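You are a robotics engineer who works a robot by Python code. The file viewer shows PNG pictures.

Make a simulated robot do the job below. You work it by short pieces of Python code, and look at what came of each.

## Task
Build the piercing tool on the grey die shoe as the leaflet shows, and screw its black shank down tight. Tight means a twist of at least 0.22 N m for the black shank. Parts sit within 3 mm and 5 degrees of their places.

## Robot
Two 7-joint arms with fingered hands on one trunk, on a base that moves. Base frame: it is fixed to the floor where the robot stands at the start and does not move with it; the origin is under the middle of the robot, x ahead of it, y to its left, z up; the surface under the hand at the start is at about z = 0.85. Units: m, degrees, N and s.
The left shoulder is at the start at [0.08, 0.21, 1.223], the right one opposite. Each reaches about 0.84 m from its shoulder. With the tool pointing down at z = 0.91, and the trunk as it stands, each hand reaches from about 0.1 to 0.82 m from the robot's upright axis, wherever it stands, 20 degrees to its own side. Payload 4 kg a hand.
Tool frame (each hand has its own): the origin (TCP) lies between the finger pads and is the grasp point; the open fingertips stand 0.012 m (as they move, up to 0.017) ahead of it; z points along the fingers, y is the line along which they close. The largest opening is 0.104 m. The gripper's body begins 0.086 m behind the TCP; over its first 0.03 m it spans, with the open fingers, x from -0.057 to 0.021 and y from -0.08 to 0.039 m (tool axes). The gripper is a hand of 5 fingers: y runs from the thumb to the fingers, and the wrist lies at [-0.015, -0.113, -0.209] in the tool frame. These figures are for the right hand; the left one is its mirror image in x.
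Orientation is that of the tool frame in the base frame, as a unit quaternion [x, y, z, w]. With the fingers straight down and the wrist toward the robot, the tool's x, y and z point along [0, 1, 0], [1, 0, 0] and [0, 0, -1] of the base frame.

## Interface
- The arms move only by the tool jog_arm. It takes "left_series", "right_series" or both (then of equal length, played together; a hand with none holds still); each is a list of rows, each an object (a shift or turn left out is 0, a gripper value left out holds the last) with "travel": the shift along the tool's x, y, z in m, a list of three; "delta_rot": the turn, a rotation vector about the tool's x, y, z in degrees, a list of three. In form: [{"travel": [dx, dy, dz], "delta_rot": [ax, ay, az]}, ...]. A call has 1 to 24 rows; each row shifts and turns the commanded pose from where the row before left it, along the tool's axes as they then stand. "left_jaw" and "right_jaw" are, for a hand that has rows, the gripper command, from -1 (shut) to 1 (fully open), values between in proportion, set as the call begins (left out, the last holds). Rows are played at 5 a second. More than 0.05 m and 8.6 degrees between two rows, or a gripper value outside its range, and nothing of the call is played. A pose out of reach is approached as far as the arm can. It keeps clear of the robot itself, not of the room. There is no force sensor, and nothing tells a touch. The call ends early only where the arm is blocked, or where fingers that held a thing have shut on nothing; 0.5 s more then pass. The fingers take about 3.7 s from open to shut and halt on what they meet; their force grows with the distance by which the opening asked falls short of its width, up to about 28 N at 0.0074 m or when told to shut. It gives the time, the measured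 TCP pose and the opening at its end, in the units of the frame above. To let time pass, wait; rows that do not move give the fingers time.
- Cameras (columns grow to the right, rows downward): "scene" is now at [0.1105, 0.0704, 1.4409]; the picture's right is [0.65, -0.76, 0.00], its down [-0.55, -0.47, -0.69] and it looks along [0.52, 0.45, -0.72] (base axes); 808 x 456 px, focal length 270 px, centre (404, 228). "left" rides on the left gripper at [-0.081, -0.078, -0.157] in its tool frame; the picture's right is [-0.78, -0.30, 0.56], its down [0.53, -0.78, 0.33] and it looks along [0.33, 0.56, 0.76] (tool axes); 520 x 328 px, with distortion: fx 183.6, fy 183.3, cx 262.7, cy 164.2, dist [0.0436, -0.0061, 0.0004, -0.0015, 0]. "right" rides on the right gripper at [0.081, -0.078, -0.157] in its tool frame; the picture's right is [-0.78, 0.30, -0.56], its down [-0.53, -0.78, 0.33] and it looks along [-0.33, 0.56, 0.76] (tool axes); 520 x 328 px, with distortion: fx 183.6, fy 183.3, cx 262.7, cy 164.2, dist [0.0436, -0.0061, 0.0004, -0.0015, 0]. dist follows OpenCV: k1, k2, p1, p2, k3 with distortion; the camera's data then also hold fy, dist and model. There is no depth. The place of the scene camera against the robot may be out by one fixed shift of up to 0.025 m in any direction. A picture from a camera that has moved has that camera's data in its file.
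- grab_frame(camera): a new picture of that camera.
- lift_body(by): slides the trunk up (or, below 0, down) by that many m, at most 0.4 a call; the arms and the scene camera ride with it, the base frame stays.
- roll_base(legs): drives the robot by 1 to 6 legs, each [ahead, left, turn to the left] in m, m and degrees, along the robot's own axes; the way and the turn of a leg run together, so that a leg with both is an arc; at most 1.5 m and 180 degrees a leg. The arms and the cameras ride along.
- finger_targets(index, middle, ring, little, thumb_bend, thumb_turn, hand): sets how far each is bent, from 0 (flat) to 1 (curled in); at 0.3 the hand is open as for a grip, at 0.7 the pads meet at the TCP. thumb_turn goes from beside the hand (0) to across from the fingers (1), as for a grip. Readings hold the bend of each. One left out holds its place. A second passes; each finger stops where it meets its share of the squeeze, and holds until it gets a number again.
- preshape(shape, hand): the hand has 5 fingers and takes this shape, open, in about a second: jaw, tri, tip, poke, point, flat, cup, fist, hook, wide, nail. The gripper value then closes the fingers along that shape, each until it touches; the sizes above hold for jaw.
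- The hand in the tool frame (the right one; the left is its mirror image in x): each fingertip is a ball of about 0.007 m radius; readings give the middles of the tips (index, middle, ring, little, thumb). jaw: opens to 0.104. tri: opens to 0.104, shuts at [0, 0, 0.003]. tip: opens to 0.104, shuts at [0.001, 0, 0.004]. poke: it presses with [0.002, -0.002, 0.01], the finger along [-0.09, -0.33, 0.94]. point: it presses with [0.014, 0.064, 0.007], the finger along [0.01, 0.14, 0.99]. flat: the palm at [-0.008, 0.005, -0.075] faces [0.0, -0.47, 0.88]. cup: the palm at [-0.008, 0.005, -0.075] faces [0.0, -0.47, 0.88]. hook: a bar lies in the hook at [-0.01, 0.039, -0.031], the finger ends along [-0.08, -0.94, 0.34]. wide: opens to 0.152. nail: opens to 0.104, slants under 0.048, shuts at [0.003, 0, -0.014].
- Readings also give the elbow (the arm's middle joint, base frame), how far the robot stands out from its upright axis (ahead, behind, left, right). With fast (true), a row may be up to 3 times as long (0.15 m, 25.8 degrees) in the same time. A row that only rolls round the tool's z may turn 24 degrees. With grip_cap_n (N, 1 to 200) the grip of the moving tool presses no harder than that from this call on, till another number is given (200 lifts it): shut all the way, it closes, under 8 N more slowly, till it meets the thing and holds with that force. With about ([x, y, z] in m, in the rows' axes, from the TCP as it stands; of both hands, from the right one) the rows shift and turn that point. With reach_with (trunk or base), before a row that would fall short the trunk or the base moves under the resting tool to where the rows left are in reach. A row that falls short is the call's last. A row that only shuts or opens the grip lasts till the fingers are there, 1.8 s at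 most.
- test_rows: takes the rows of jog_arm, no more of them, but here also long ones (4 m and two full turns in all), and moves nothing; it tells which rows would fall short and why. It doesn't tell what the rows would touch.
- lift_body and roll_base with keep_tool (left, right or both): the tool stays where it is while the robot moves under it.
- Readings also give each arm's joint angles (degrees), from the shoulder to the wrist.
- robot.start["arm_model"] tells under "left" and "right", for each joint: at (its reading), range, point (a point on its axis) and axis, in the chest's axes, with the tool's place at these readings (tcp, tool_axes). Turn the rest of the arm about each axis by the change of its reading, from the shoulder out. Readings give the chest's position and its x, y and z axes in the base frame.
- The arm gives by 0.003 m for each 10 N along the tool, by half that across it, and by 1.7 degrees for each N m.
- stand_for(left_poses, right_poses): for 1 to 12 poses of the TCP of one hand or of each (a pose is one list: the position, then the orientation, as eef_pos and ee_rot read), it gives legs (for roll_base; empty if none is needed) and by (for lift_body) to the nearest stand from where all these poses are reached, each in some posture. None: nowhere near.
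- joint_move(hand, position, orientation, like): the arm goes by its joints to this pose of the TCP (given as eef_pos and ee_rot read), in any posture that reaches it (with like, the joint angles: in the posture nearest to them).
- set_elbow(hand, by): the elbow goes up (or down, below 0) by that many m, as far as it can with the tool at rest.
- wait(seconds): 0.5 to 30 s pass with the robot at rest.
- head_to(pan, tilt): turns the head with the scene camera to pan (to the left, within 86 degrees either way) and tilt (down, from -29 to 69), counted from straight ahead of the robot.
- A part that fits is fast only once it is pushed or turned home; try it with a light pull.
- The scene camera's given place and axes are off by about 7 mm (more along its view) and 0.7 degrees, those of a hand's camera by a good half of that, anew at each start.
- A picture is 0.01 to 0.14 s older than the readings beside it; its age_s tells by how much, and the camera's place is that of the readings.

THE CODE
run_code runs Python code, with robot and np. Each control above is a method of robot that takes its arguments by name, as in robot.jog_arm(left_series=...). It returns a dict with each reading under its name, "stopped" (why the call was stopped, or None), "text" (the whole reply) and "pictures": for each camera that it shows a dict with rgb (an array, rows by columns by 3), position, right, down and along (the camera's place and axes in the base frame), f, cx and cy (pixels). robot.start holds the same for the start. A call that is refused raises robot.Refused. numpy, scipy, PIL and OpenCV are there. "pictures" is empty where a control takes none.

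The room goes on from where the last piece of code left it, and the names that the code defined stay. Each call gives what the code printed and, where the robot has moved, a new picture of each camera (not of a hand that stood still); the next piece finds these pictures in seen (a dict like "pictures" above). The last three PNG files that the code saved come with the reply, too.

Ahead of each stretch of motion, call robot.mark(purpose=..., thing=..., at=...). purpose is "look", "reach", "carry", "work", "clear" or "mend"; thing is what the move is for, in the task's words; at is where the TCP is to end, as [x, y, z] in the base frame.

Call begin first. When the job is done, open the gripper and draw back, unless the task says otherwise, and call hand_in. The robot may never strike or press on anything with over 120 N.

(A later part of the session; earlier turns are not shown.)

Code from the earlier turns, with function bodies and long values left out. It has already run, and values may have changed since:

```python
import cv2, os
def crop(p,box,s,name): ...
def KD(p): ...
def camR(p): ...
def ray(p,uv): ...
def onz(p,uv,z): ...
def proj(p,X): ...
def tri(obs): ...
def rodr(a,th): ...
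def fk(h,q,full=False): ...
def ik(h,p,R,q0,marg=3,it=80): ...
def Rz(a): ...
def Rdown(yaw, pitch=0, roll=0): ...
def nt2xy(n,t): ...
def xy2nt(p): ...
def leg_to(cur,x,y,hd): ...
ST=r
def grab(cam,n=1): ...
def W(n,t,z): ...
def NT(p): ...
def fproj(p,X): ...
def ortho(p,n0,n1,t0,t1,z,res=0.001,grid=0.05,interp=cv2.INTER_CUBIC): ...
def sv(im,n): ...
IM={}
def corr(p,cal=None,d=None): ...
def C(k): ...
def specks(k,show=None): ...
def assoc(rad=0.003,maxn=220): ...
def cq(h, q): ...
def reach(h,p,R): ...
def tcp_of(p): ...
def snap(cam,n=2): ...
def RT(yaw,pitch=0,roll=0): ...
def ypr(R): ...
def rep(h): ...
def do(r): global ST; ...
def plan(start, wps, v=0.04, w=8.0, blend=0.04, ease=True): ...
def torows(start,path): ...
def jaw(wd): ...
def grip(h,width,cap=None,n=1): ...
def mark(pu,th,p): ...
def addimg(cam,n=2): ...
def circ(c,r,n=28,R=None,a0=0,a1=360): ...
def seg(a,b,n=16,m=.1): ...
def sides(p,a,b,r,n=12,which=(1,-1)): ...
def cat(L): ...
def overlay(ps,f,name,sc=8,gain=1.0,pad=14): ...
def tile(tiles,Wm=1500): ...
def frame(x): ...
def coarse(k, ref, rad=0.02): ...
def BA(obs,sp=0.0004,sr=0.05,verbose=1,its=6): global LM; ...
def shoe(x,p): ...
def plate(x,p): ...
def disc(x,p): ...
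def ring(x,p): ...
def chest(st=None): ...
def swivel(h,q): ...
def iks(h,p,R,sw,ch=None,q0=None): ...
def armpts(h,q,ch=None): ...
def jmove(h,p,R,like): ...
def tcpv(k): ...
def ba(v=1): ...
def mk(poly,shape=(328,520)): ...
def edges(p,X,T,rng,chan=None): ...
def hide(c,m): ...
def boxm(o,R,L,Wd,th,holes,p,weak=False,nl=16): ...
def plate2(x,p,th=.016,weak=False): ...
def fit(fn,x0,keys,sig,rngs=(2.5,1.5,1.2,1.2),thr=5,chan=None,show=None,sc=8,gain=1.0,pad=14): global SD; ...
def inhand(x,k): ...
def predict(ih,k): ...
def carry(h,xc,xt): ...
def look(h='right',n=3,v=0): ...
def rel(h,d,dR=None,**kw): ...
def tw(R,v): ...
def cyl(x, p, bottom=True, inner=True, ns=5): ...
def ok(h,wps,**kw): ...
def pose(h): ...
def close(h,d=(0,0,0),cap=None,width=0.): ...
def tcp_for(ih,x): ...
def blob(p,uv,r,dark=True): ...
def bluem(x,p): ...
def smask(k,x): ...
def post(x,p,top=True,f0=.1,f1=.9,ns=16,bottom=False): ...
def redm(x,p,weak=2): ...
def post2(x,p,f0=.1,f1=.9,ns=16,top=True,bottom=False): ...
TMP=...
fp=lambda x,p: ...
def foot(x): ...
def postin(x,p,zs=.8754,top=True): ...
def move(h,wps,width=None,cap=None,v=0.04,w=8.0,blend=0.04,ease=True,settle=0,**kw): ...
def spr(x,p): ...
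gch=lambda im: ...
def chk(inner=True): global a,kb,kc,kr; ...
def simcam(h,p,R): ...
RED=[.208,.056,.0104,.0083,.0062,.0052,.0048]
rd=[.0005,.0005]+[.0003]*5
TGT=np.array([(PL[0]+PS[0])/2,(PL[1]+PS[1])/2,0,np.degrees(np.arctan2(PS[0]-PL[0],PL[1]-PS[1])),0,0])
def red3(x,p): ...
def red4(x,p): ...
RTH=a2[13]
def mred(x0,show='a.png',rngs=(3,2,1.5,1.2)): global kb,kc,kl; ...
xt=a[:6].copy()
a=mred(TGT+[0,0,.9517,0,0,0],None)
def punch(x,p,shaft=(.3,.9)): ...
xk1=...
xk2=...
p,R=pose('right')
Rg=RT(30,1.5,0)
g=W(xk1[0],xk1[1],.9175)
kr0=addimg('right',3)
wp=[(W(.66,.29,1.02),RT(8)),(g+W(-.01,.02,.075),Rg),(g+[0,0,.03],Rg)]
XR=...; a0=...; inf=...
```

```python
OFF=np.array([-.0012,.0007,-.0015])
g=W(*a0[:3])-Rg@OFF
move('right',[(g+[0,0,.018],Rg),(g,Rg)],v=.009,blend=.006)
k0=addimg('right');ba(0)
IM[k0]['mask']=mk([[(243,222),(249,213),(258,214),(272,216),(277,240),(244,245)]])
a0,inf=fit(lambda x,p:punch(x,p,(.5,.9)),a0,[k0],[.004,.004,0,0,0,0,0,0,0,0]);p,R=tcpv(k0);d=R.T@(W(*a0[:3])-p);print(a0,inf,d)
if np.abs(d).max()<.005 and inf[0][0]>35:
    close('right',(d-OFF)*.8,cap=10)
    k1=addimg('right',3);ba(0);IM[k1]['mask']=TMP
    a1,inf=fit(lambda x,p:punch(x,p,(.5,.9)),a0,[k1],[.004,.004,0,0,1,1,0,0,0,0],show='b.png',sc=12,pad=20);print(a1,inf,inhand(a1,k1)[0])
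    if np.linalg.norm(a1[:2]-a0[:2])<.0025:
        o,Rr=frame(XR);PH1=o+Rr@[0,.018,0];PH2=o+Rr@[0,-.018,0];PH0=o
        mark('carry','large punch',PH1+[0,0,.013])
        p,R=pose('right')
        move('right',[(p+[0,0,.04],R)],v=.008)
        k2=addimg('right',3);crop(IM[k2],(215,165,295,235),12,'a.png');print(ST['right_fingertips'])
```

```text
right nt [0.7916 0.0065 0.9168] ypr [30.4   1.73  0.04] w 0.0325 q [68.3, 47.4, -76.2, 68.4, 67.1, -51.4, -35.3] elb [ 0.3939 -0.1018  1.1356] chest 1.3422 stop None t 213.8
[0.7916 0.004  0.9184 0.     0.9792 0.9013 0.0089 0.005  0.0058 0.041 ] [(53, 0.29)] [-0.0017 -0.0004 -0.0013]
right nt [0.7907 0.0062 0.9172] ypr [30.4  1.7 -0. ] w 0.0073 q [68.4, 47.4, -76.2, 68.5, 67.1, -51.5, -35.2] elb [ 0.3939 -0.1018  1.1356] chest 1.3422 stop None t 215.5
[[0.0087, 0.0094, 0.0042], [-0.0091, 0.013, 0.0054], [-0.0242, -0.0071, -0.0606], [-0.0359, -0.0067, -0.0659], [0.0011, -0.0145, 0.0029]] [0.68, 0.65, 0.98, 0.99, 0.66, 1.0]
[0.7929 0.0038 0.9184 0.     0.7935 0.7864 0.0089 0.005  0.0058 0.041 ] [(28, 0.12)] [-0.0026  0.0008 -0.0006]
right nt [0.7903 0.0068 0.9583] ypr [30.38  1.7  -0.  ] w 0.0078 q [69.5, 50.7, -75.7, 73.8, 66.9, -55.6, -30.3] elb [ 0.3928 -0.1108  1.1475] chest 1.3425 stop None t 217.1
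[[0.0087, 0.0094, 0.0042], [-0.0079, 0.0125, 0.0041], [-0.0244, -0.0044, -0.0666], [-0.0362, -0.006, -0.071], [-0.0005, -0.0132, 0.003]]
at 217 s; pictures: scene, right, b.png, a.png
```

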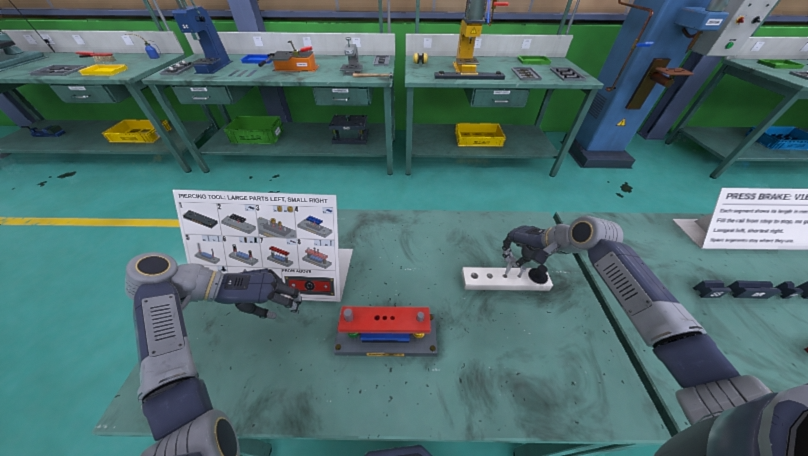

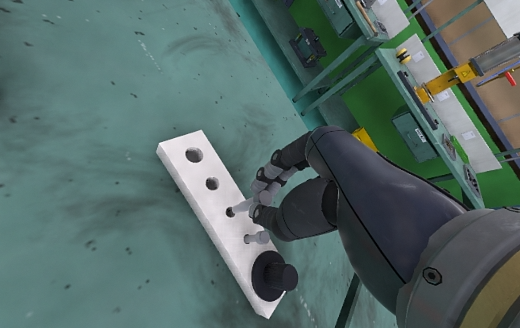

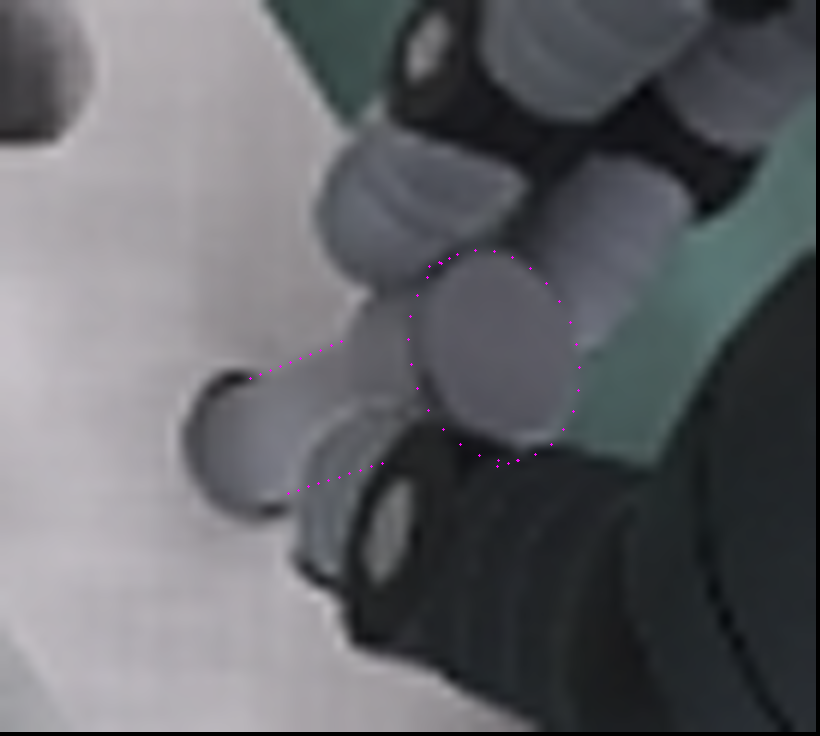

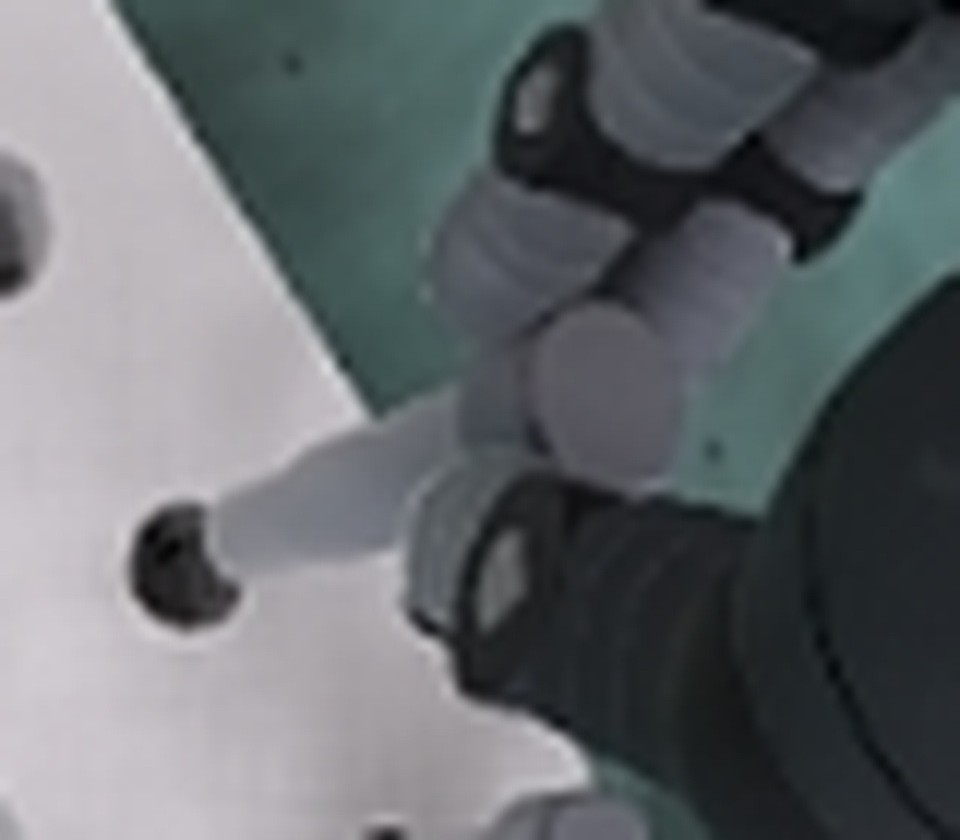

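```python
p,R=pose('right');Rp=RT(68,1.5,0);ih=inhand(a1,k1)
pe=PH1+[0,0,.077]-Rp@ih[0]
wp=[(p+W(-.01,.02,.09),R),(pe+[0,0,.022],Rp),(pe,Rp)]
def punch2(x,p,part=7):
    o,R=frame(x);rh,rs,rt,l1,l2=x[6:11];z=R[:,2];L=[circ(o,rh,28,R)]
    if p['cam']!='right': L[0]=hide(L[0],part&8==0)
    L.append(sides(p,o-z*.02,o-z*(l1-.001),rs,12))
    if part&2:
        L.append(sides(p,o-z*(l1+.008),o-z*(l2-.001),rt,8))
        b=o-z*l2;c=circ(b,rt,20,R);L.append(hide(c,((c[0]-b)*(p['position']-c[0])).sum(1)<0))
    return cat(L)
if ok('right',wp,w=8,v=.035,blend=.03):
    move('right',wp,w=8,v=.035,blend=.03,settle=2)
    kl=addimg('left',3);kb,kc=look(v=3);IM[kb]['mask']=TMP
    x0=np.r_[predict(ih,kb),.008,.006,.0045,.045,.064];x0[3]=0;print('pred',x0)
    a,inf=fit(punch2,x0,[kb,kl,kc],[.003,.003,.002,0,3,3,.0005,.0003,.0005,0,.003],rngs=(3,2,1.5,1.2),show='a.png',sc=11,gain=1.3,pad=12);print(a,inf)
    def tipp(x): o,R=frame(x);return NT(o-R[:,2]*x[10])
    print(tipp(a),NT(PH1))
```

```text
right nt [0.6178 0.363  1.0269] ypr [67.82  1.51  0.29] w 0.0078 q [35.9, 50.6, -84.6, 105.4, 51.3, -65.3, 2.0] elb [ 0.4998 -0.0287  1.1519] chest 1.3421 stop None t 220.6
scene [ 5.7  3.  -5.1] [ 0.15  0.18 -0.38] sd [0.5 3.8 4.1] [0.01 0.01 0.01]
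left [-1.8  0.6 -1.6] [-0.56 -0.1  -0.05] sd [0.1 0.1 0.2] [0.02 0.02 0.02]
right [-0.4  0.6  3.9] [-0.26 -0.02  0.02] sd [0.1 0.1 0.1] [0.01 0.01 0.01]
shift [ 0.0008 -0.0005 -0.0188] zt 0.8505 0.0
l179 (73, 0.17) [ 0.3 -0.2  0.2] [ 0.01 -0.02  0.04]
r180 (93, 0.17) [-0.2  0.2  0.7] [-0.02 -0.03  0.  ]
s181 (194, 0.12) [-0.  -0.3  0.2] [-0.    0.01 -0.  ]
pred [0.6206 0.363  1.0281 0.     0.0512 1.419  0.008  0.006  0.0045 0.045  0.064 ]
[ 0.6206  0.3632  1.0279  0.     -1.2825  2.3498  0.009   0.0058  0.0048  0.045   0.0626] [(57, 0.13), (47, 0.21), (50, 0.49)]
[0.618  0.3618 0.9655] [0.6189 0.3617 0.9533]
at 221 s; pictures: scene, right, a.png
```

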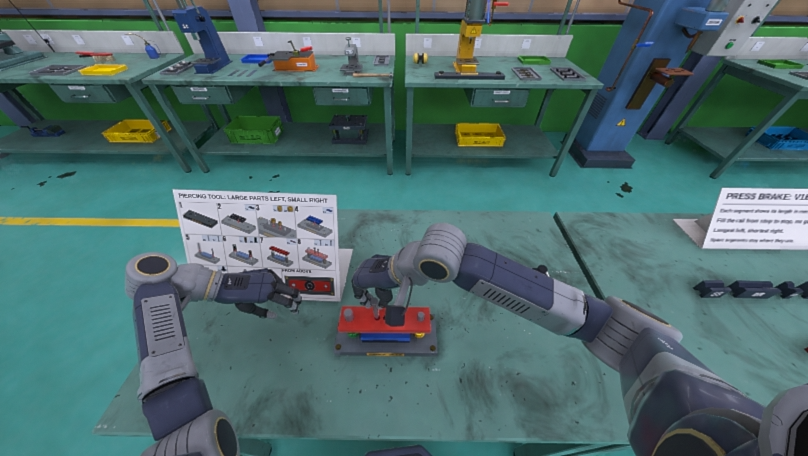

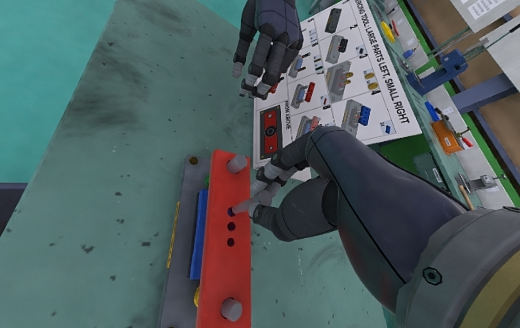

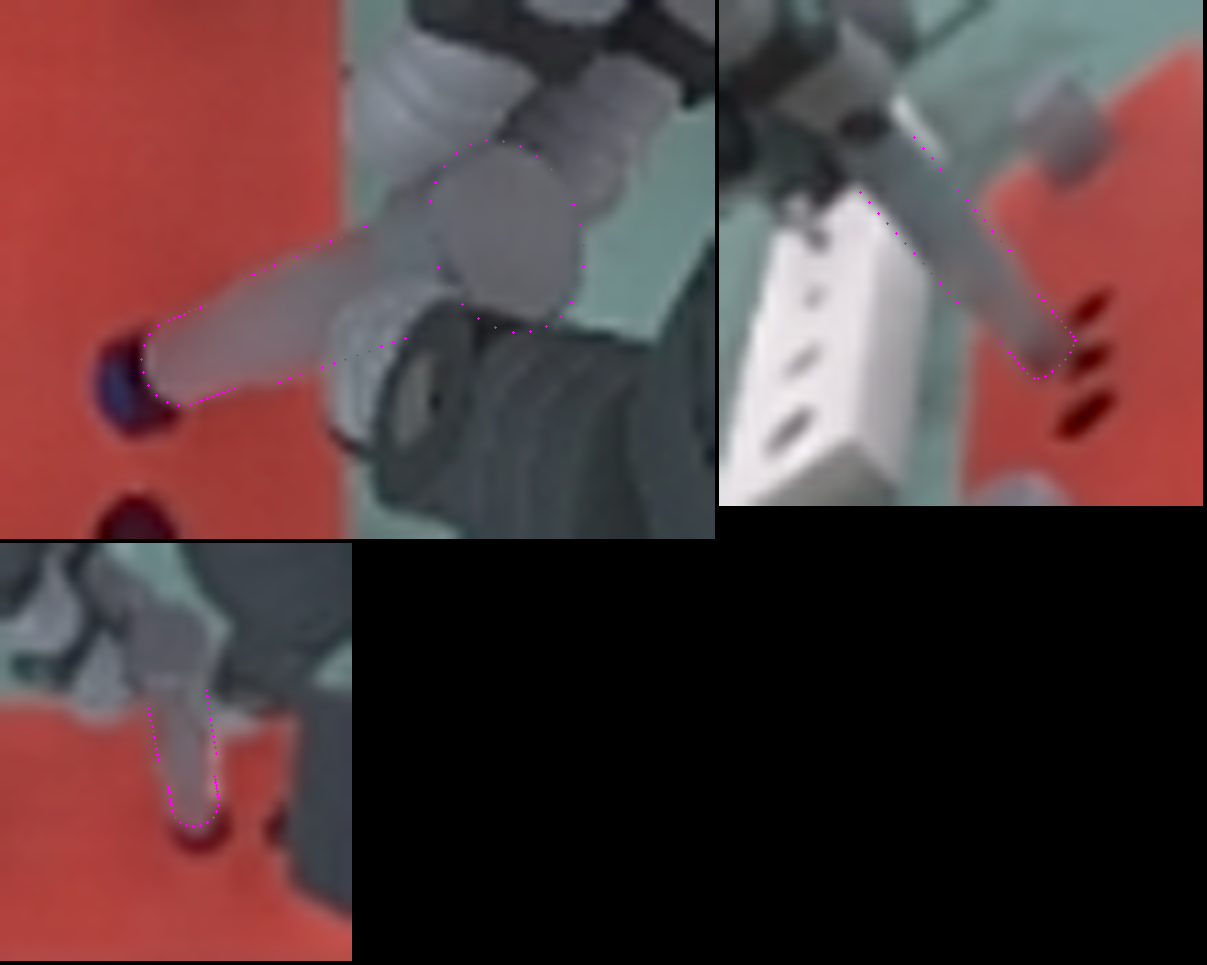

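```python
def mpunch(xt,part=7,show='a.png'):
    global kl,kb,kc
    kl=addimg('left',3);kb,kc=look();IM[kb]['mask']=TMP
    x=np.array(xt,float)
    if part!=7: x[9]=min(x[9],x[2]-XR[2]-.002)
    a,inf=fit(lambda x,p:punch2(x,p,part),x,[kb,kl]+([kc] if USE_SC else []),[.003,.003,.002,0,3,3,.0005,0,0,0,0],rngs=(3,2,1.5,1.2),show=show,sc=11,gain=1.3,pad=12);a[9]=xt[9]
    print(a[:7],inf,'tip',tipp(a),'inhand',inhand(a,kb)[0]);return a
USE_SC=True
T1=NT(PH1)+[.0003,0,0]
xt=np.r_[T1[:2],T1[2]+a[10]+.003,0,0,0,a[6:]]
move('right',[carry('right',a,xt)],v=.004)
a=mpunch(xt)
e=T1[:2]-tipp(a)[:2]
if np.linalg.norm(e)<.003:
    p,R=pose('right');p=p+W(*(e*.8),-.001)
    move('right',[(p,R),(p-[0,0,.012],R)],v=.003,blend=.0005,ease=False)
    xt[2]=a[2]-.013
    a=mpunch(xt,1,'b.png');print(xt[2])
```

```text
right nt [0.6168 0.3632 1.0188] ypr [67.94  3.25 -1.79] w 0.008 q [38.3, 48.2, -87.4, 106.8, 47.1, -62.7, 1.3] elb [ 0.4867 -0.0335  1.1404] chest 1.3428 stop None t 221.8
[ 0.6203  0.3634  1.0194  0.     -0.7111  0.7882  0.0082] [(59, 0.11), (44, 0.16), (47, 0.2)] tip [0.6195 0.3626 0.9568] inhand [-0.0031  0.0016 -0.0006]
right nt [0.6172 0.3615 1.0057] ypr [67.88  3.23 -1.8 ] w 0.0083 q [39.6, 47.3, -89.7, 105.6, 46.2, -60.4, 0.5] elb [ 0.4843 -0.0378  1.1396] chest 1.3438 stop None t 223.1
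[ 0.6199  0.3623  1.0056  0.     -1.6615  1.2405  0.0091] [(35, 0.23), (24, 0.2), (21, 0.49)] tip [0.6185 0.3605 0.9431] inhand [-0.0026  0.0016  0.0002]
1.006366398169572
at 223 s; pictures: scene, right, a.png, b.png
```

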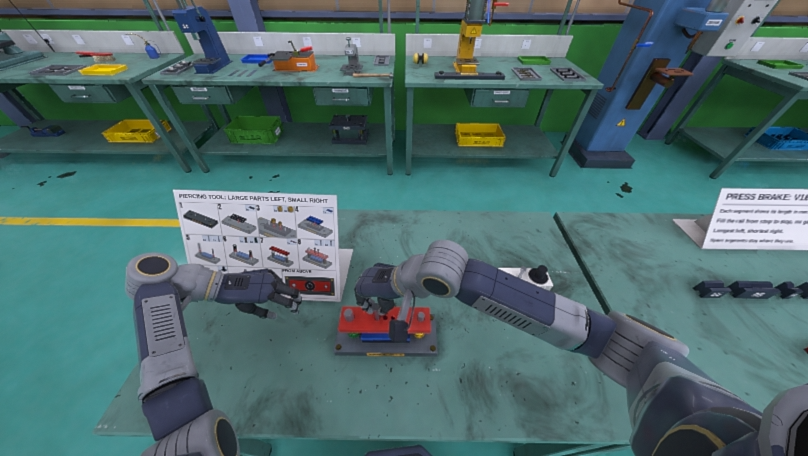

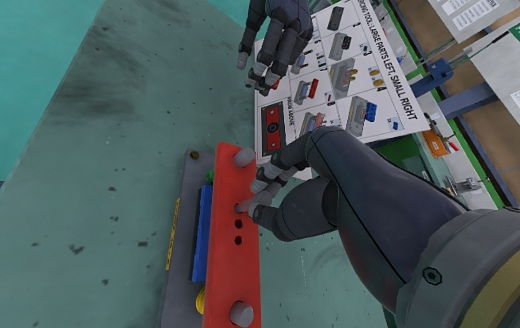

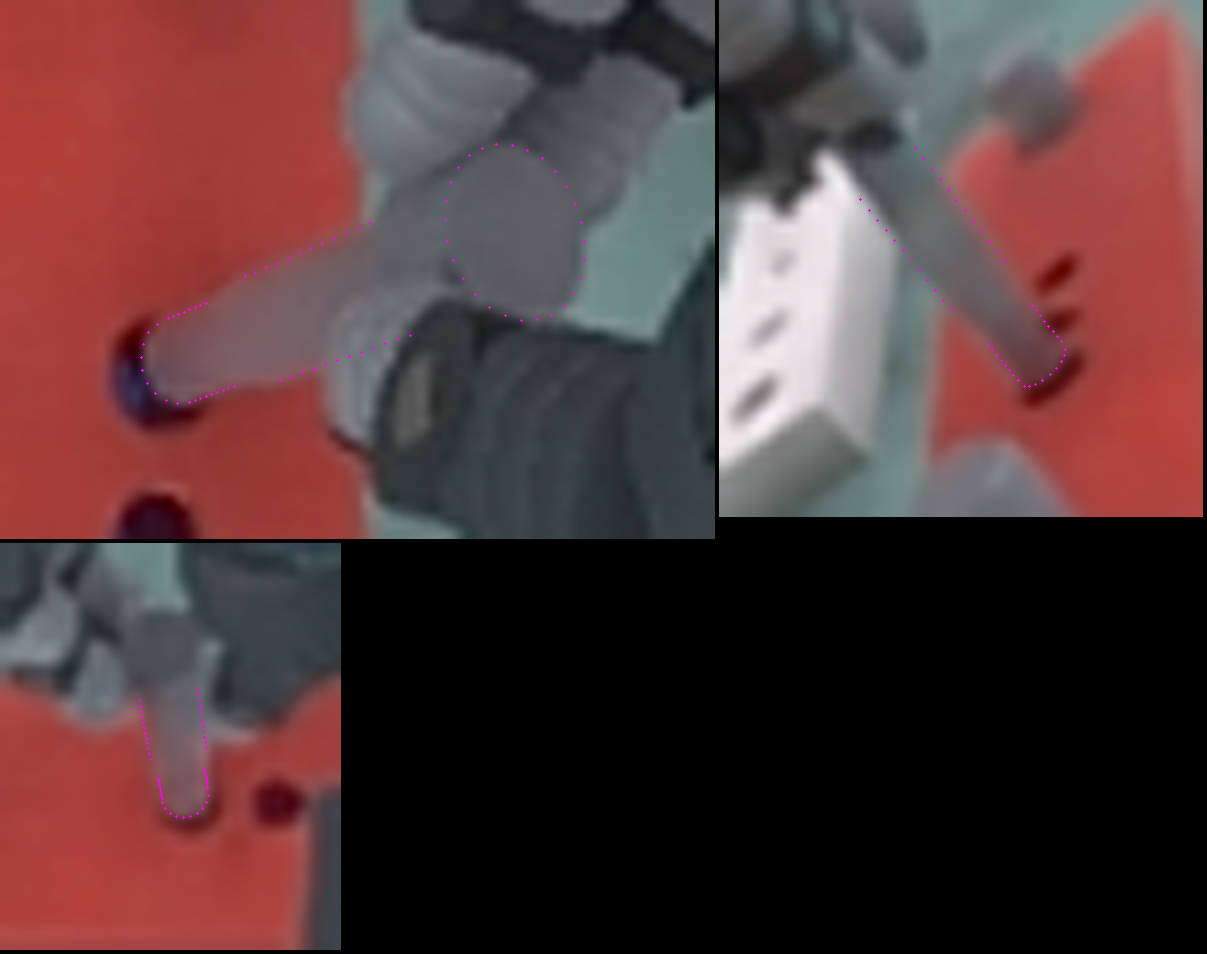

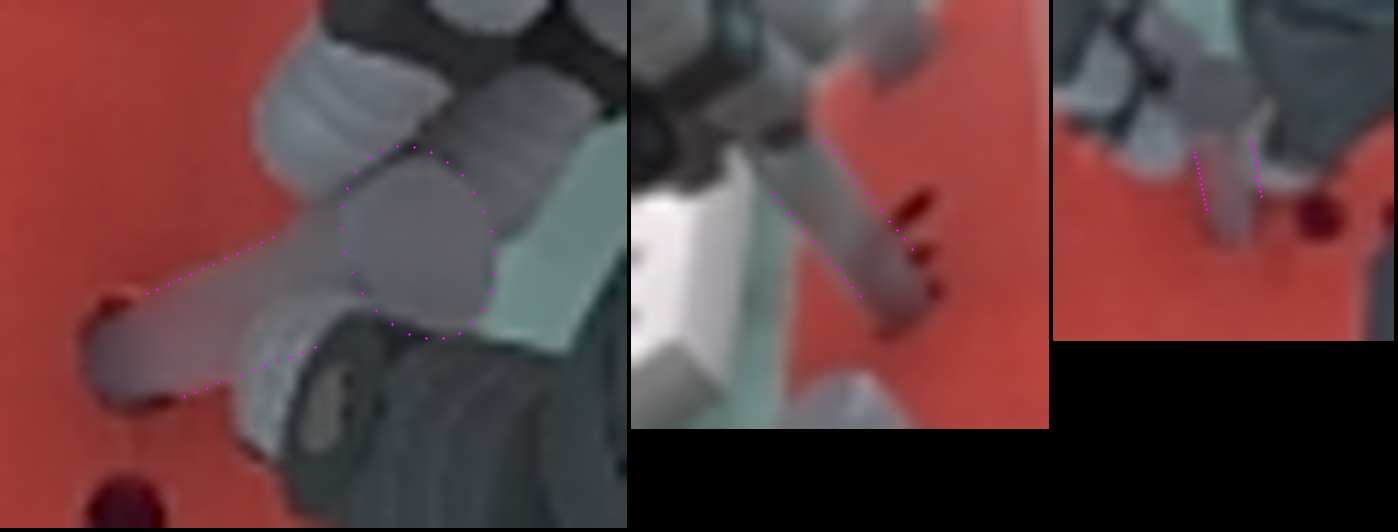

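```python
p,R=pose('right');p=p+W(-.0006,-.0004,-.003)
move('right',[(p,R),(p-[0,0,.017],R)],v=.003,blend=.001)
xt[2]=a[2]-.02
kb0=kb;kb=addimg('right',3);ba(0);print(NT(tcpv(kb)[0]),xt[2])
def shiftpx(k0,k1,box=(254,186,274,208)):
    x0,y0,x1,y1=box;A=IM[k0]['rgb'][y0:y1,x0:x1].astype(np.float32).mean(2);B=IM[k1]['rgb'][y0:y1,x0:x1].astype(np.float32).mean(2)
    return np.abs((A-A.mean())-(B-B.mean())).mean()
ims=[kb0,kb]
if abs(NT(tcpv(kb)[0])[2]-xt[2])<.0015:
    rel('right',[0,0,.9668-NT(tcpv(kb)[0])[2]],v=.003)
    kl=addimg('left',3);kb,kc=look();ims.append(kb);print(NT(tcpv(kb)[0]))
    crop(IM[kl],(250,80,320,140),12,'b.png')
sv(tile([cv2.resize((255*(IM[k]['rgb'][175:222,232:282]/255)**.7).astype(np.uint8),None,fx=9,fy=9,interpolation=cv2.INTER_CUBIC) for k in ims]),'a.png')
```

```text
right nt [0.6161 0.3609 0.9857] ypr [67.87  3.19 -1.76] w 0.0084 q [41.1, 45.2, -92.1, 103.8, 44.7, -57.9, -1.3] elb [ 0.4685 -0.0344  1.1349] chest 1.3438 stop None t 225.1
[0.6165 0.3608 0.9855] 0.9855658631456761
right nt [0.6156 0.3622 0.9676] ypr [67.95  3.22 -1.77] w 0.0084 q [42.0, 43.4, -94.0, 101.6, 43.4, -55.4, -2.9] elb [ 0.4668 -0.0338  1.129 ] chest 1.3438 stop None t 227.1
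[0.6168 0.3612 0.9672]
at 227 s; pictures: scene, right, b.png, a.png
```

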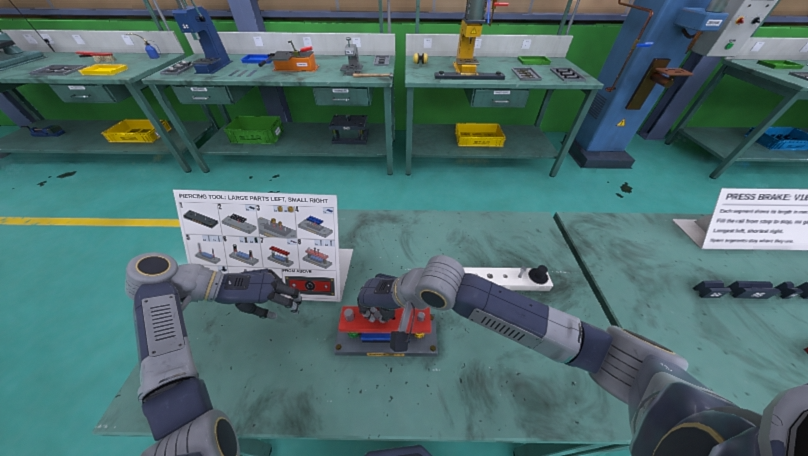

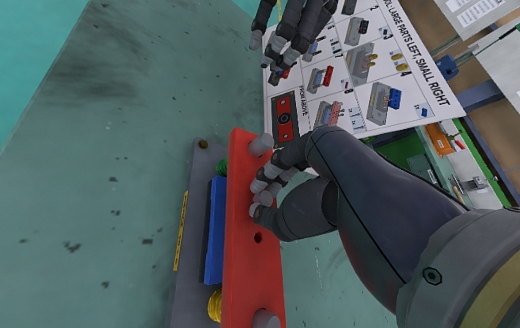

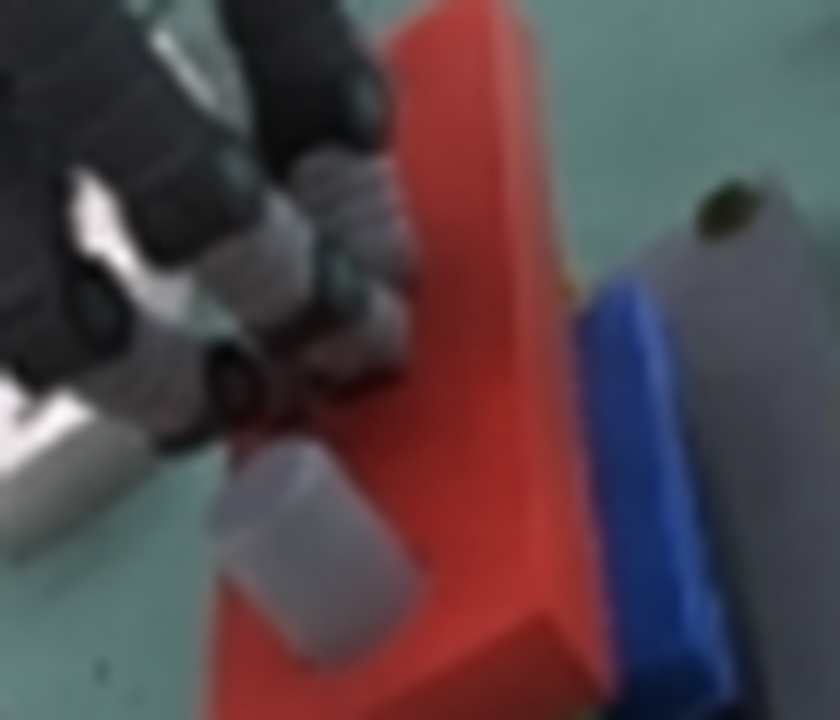

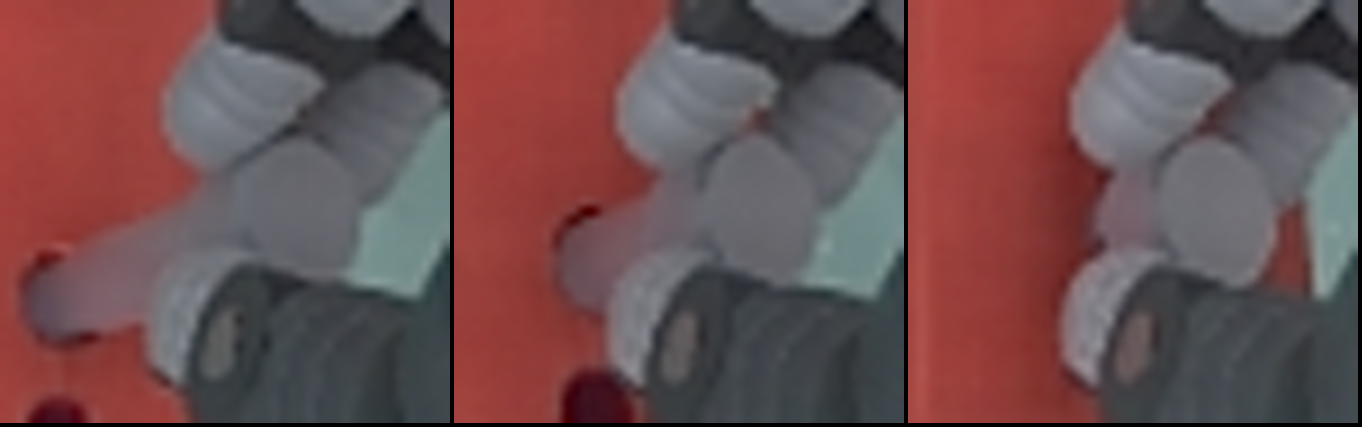

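```python
mark('clear','large punch',PH1+[0,0,.06])
grip('right',.027)
k_rel=addimg('right',3)
p,R=pose('right');Rg=RT(25,1.5,0)
g=W(xk2[0],xk2[1],.9172)
mark('reach','small punch',g)
wp=[(p+[0,0,.06],R),(W(.70,.2,1.02),RT(50,1.5)),(g+[0,0,.06],Rg),(g+[0,0,.03],Rg)]
if ok('right',wp,w=8,v=.038,blend=.025):
    move('right',wp,w=8,v=.038,blend=.025,width=.031,settle=1)
    kl=addimg('left',3);k,ks_=look(v=2)
    def head(x,p):
        o,R=frame(x);rh,hh,rt=x[6:9];z=R[:,2];b=o-z*hh;c=circ(b,rh,24,R);ct=circ(o,rt,28,R)
        return cat([ct,sides(p,o-z*hh*.2,o-z*hh*.85,rh,5),hide(c,((c[0]-b)*(p['position']-c[0])).sum(1)<0)])
    IM[k_rel]['mask']=mk([[(243,215),(249,209),(258,209),(272,212),(277,240),(244,245)]])
    H1,inf=fit(head,[*NT(PH1)[:2],.964,0,0,0,.009,.011,.0083],[k_rel,kl,ks_],[.002,.002,.003,0,0,0,.0003,.002,.0003],rngs=(3,2,1.5,1.2),show='b.png',sc=12,pad=16);print('large head',H1,inf)
    print('head in rack',fit(head,[*a0[:3],0,0,0,.009,.011,.0083],['r174','r71','s1'],[.002,.002,.003,0,0,0,.0003,.002,.0003]))
    a0,inf=fit(lambda x,p:punch(x,p,(.5,.9)),xk2,[k,'r71','s1'],[.004,.004,.002,0,1,1,.0005,0,.0005,0],show='a.png',sc=12);print(a0,inf)
    crop(IM[ks_],(330,295,445,365),12,'c.png')
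```

```text
right nt [0.6156 0.3622 0.9679] ypr [67.94  3.25 -1.77] w 0.0259 q [42.0, 43.4, -93.9, 101.6, 43.4, -55.4, -2.8] elb [ 0.4668 -0.0338  1.129 ] chest 1.3438 stop None t 228.6
[[0.0084, 0.0198, 0.0038], [-0.0098, 0.0214, 0.0037], [-0.0253, -0.0074, -0.0571], [-0.0366, -0.0078, -0.0628], [-0.0001, -0.0215, 0.0031]] [0.6, 0.59, 0.96, 0.97, 0.6, 1.0]
right nt [ 0.7924 -0.0393  0.9465] ypr [25.02  1.61  0.24] w 0.0292 q [72.1, 52.6, -77.1, 69.0, 70.2, -52.6, -31.7] elb [ 0.3872 -0.1214  1.1575] chest 1.3424 stop None t 232.9
scene [ 5.5  2.6 -5.4] [ 0.14  0.18 -0.38] sd [0.5 3.8 4.1] [0.01 0.01 0.01]
left [-1.8  0.7 -1.6] [-0.56 -0.1  -0.05] sd [0.1 0.1 0.1] [0.02 0.02 0.01]
right [-0.4  0.6  4. ] [-0.26 -0.02  0.02] sd [0.1 0.1 0.1] [0.01 0.01 0.01]
shift [ 0.0008 -0.0006 -0.0192] zt 0.8505 0.0
r194 (81, 0.2) [ 0.7 -0.9 -0. ] [-0.05 -0.   -0.03]
s195 (260, 0.12) [-0.  -0.2  0.2] [ 0.  0. -0.]
large head [0.6194 0.3609 0.9632 0.     0.     0.     0.0086 0.0095 0.0089] [(45, 0.1), (50, 0.11), (42, 0.2)]
head in rack (array([0.7919, 0.0042, 0.9181, 0.    , 0.    , 0.    , 0.0087, 0.0096, 0.009 ]), [(45, 0.1), (45, 0.1), (44, 0.11)])
[ 0.7918 -0.0378  0.9184  0.      0.0347 -0.2057  0.0076  0.005   0.0044  0.041 ] [(53, 0.11), (51, 0.1), (47, 0.1)]
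at 233 s; pictures: scene, right, b.png, a.png, c.png
```

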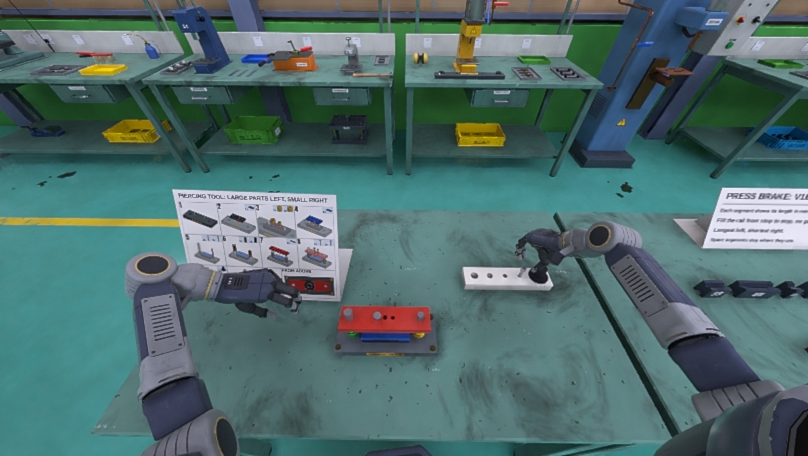

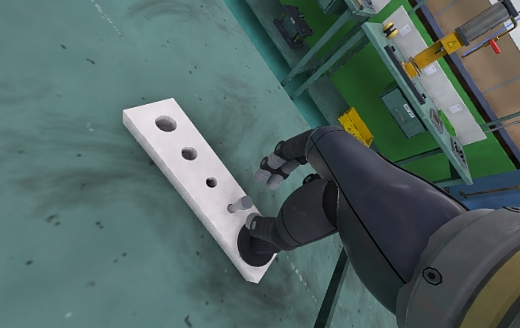

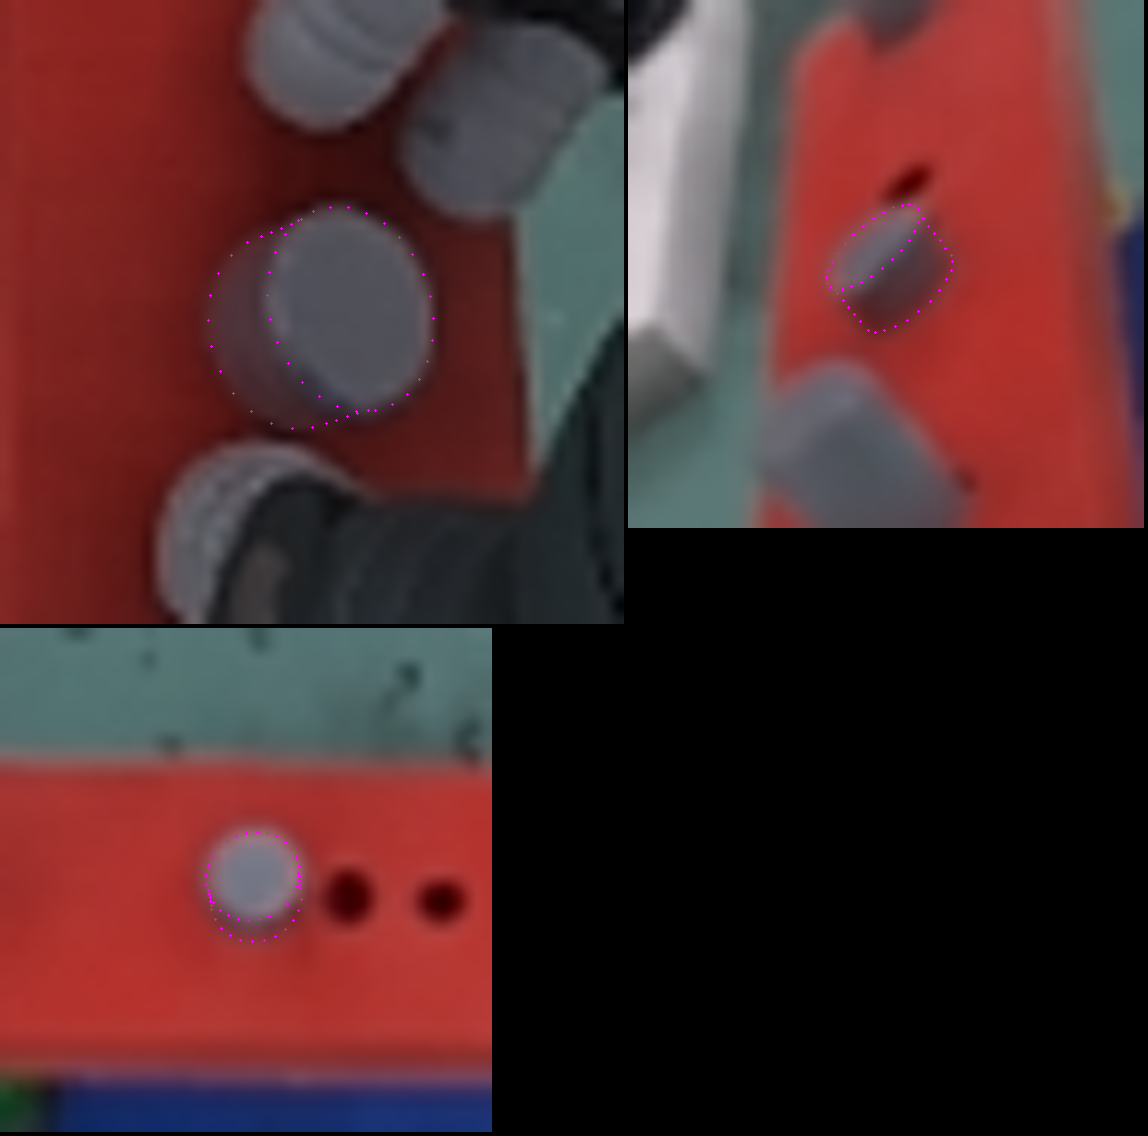

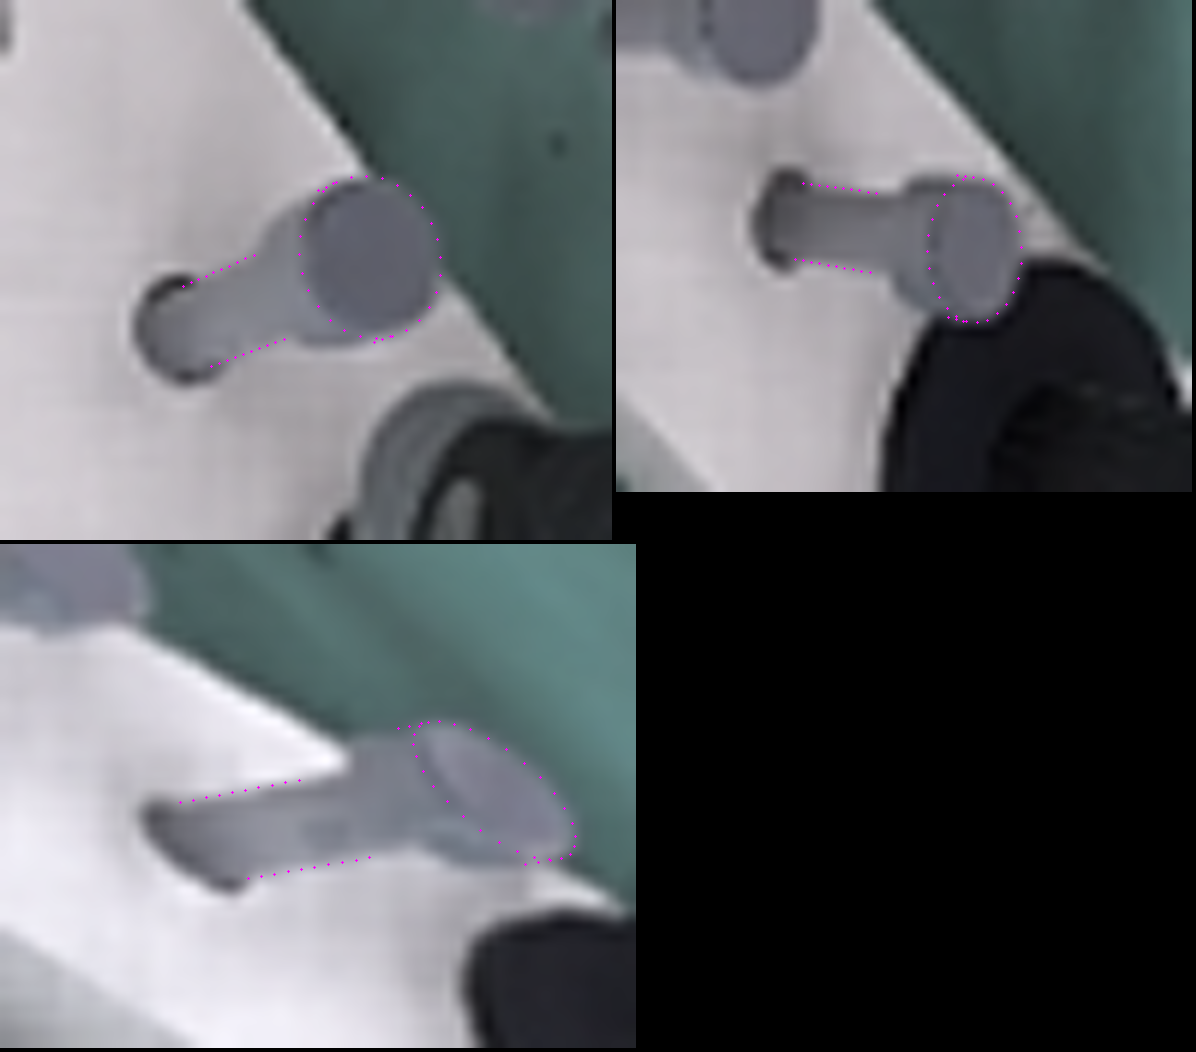

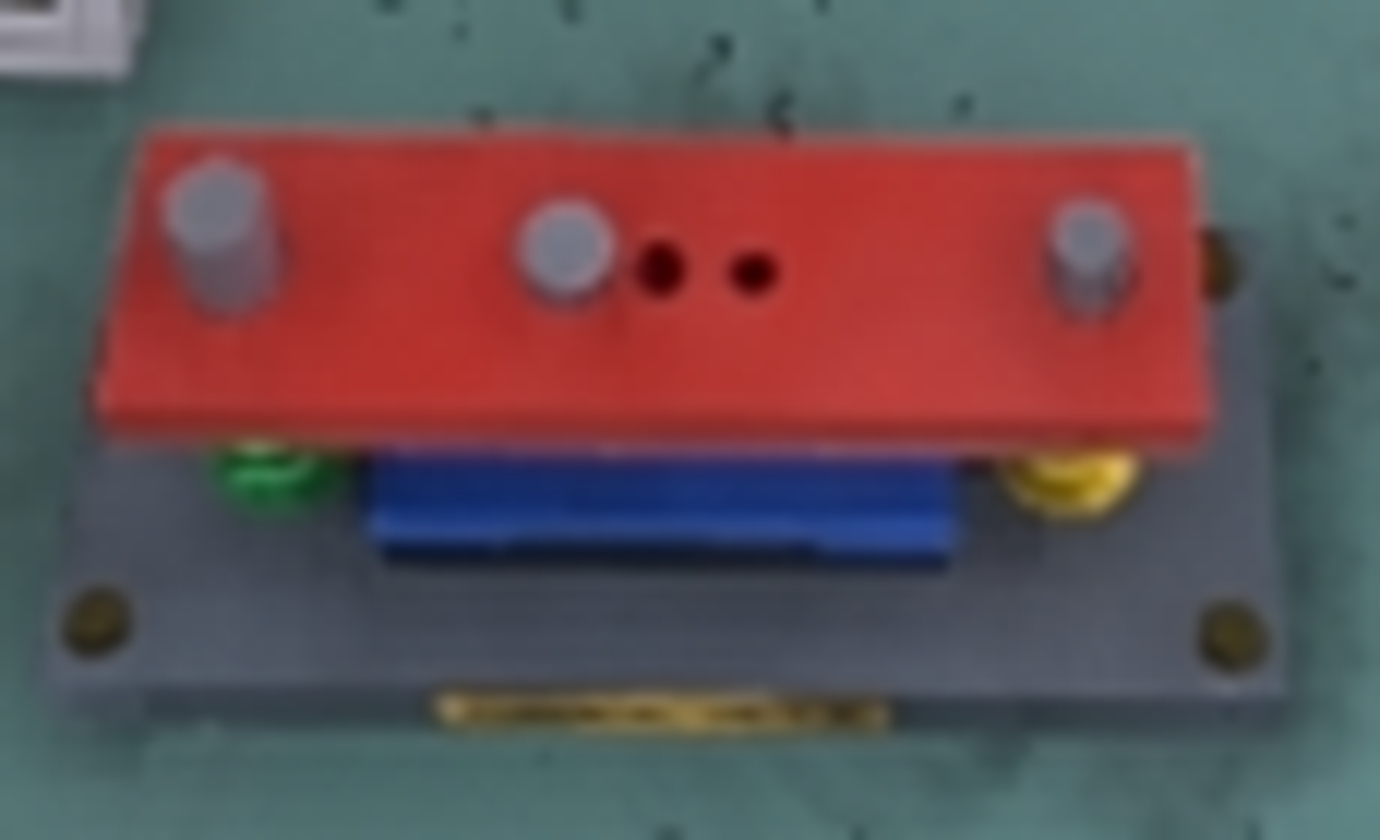

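```python
import inspect
print(a0, k, ks_, OFF)
print(pose('right'))
crop(IM[k],(0,0,520,328),2,'a.png')
crop(IM[ks_],(250,100,808,456),2,'b.png')
```

```text
[ 0.7918 -0.0378  0.9184  0.      0.0347 -0.2057  0.0076  0.005   0.0044  0.041 ] r194 s195 [-0.0012  0.0007 -0.0015]
(array([0.7713, 0.1868, 0.9466]), array([[-0.6629,  0.7485,  0.0184],
       [ 0.7487,  0.6625,  0.0217],
       [ 0.0041,  0.0281, -0.9996]]))
at 233 s; pictures: a.png, b.png
```

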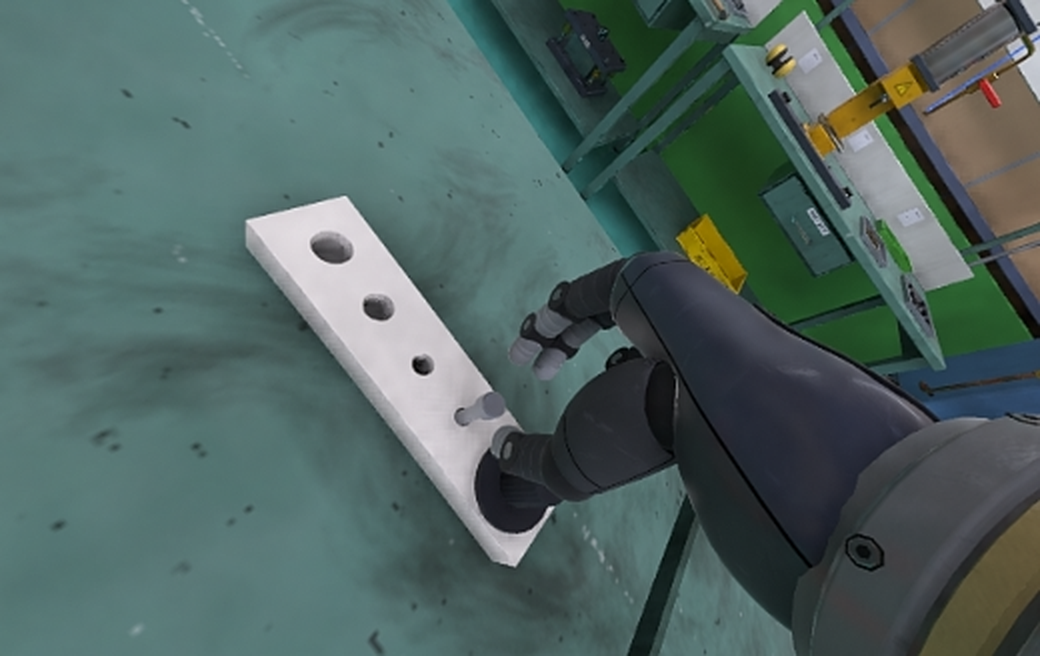

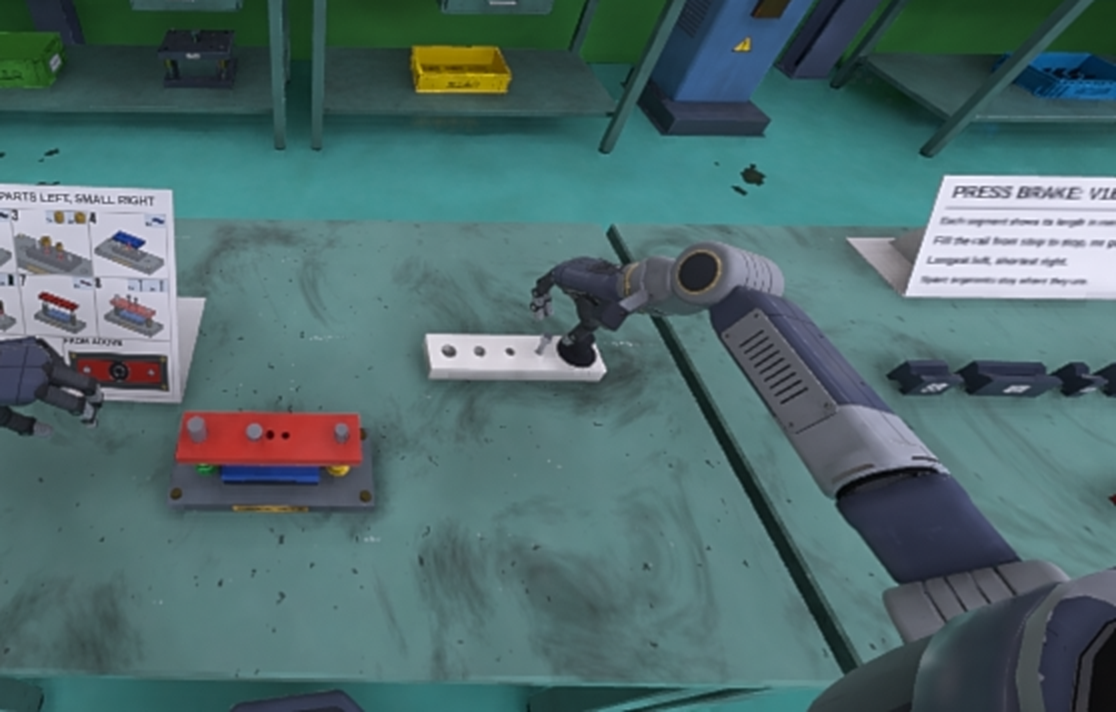

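```python
print(ST['right_fingertips'],ST['right_bend'])
g=W(*a0[:3])-Rg@OFF
print(NT(g), 'shank top in tool', Rg.T@(W(.7916,-.088,.925)-g))
ts=[]
for kk in ['r71','r94','r96','r174','r194','s2']:
    p=C(kk);uv=fproj(p,np.array([W(.7916,-.085,.9)]))[0]
    x0=int(max(0,uv[0]-35));y0=int(max(0,uv[1]-35))
    im=p['rgb'][y0:y0+70,x0:x0+70]
    print(kk,uv,NT(p['position']))
    if im.size: ts.append(cv2.resize((255*(im/255.)**(1/1.8)).astype(np.uint8),None,fx=7,fy=7,interpolation=cv2.INTER_CUBIC))
sv(tile(ts),'a.png')
print(list(IM.keys())[-40:])
```

```text
[[0.0085, 0.0218, 0.0041], [-0.0075, 0.0227, 0.0042], [-0.0249, -0.007, -0.0546], [-0.0353, -0.0084, -0.0621], [-0.0015, -0.0237, 0.0033]] [0.58, 0.57, 0.95, 0.96, 0.59, 1.0]
[ 0.7907 -0.037   0.9169] shank top in tool [-0.0466 -0.0205 -0.0087]
r71 [294.4134 295.4635] [0.6837 0.1424 1.1661]
r94 [282.559 278.122] [0.6883 0.0945 1.1473]
r96 [301.6618 283.265 ] [0.6887 0.0979 1.1111]
r174 [277.6901 269.4336] [0.6854 0.0305 1.0989]
r194 [261.9065 236.2557] [ 0.686  -0.0022  1.098 ]
s2 [546.9761 228.0555] [0.3335 0.3119 1.4212]
['l156', 'r157', 's158', 'l159', 'r160', 's161', 'l162', 'r163', 's164', 'l165', 'r166', 's167', 'l168', 'r169', 's170', 'l171', 'r172', 'l173', 'r174', 's175', 'r176', 'r177', 'r178', 'l179', 'r180', 's181', 'l182', 'r183', 's184', 'l185', 'r186', 's187', 'r188', 'l189', 'r190', 's191', 'r192', 'l193', 'r194', 's195']
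at 233 s; pictures: a.png
```

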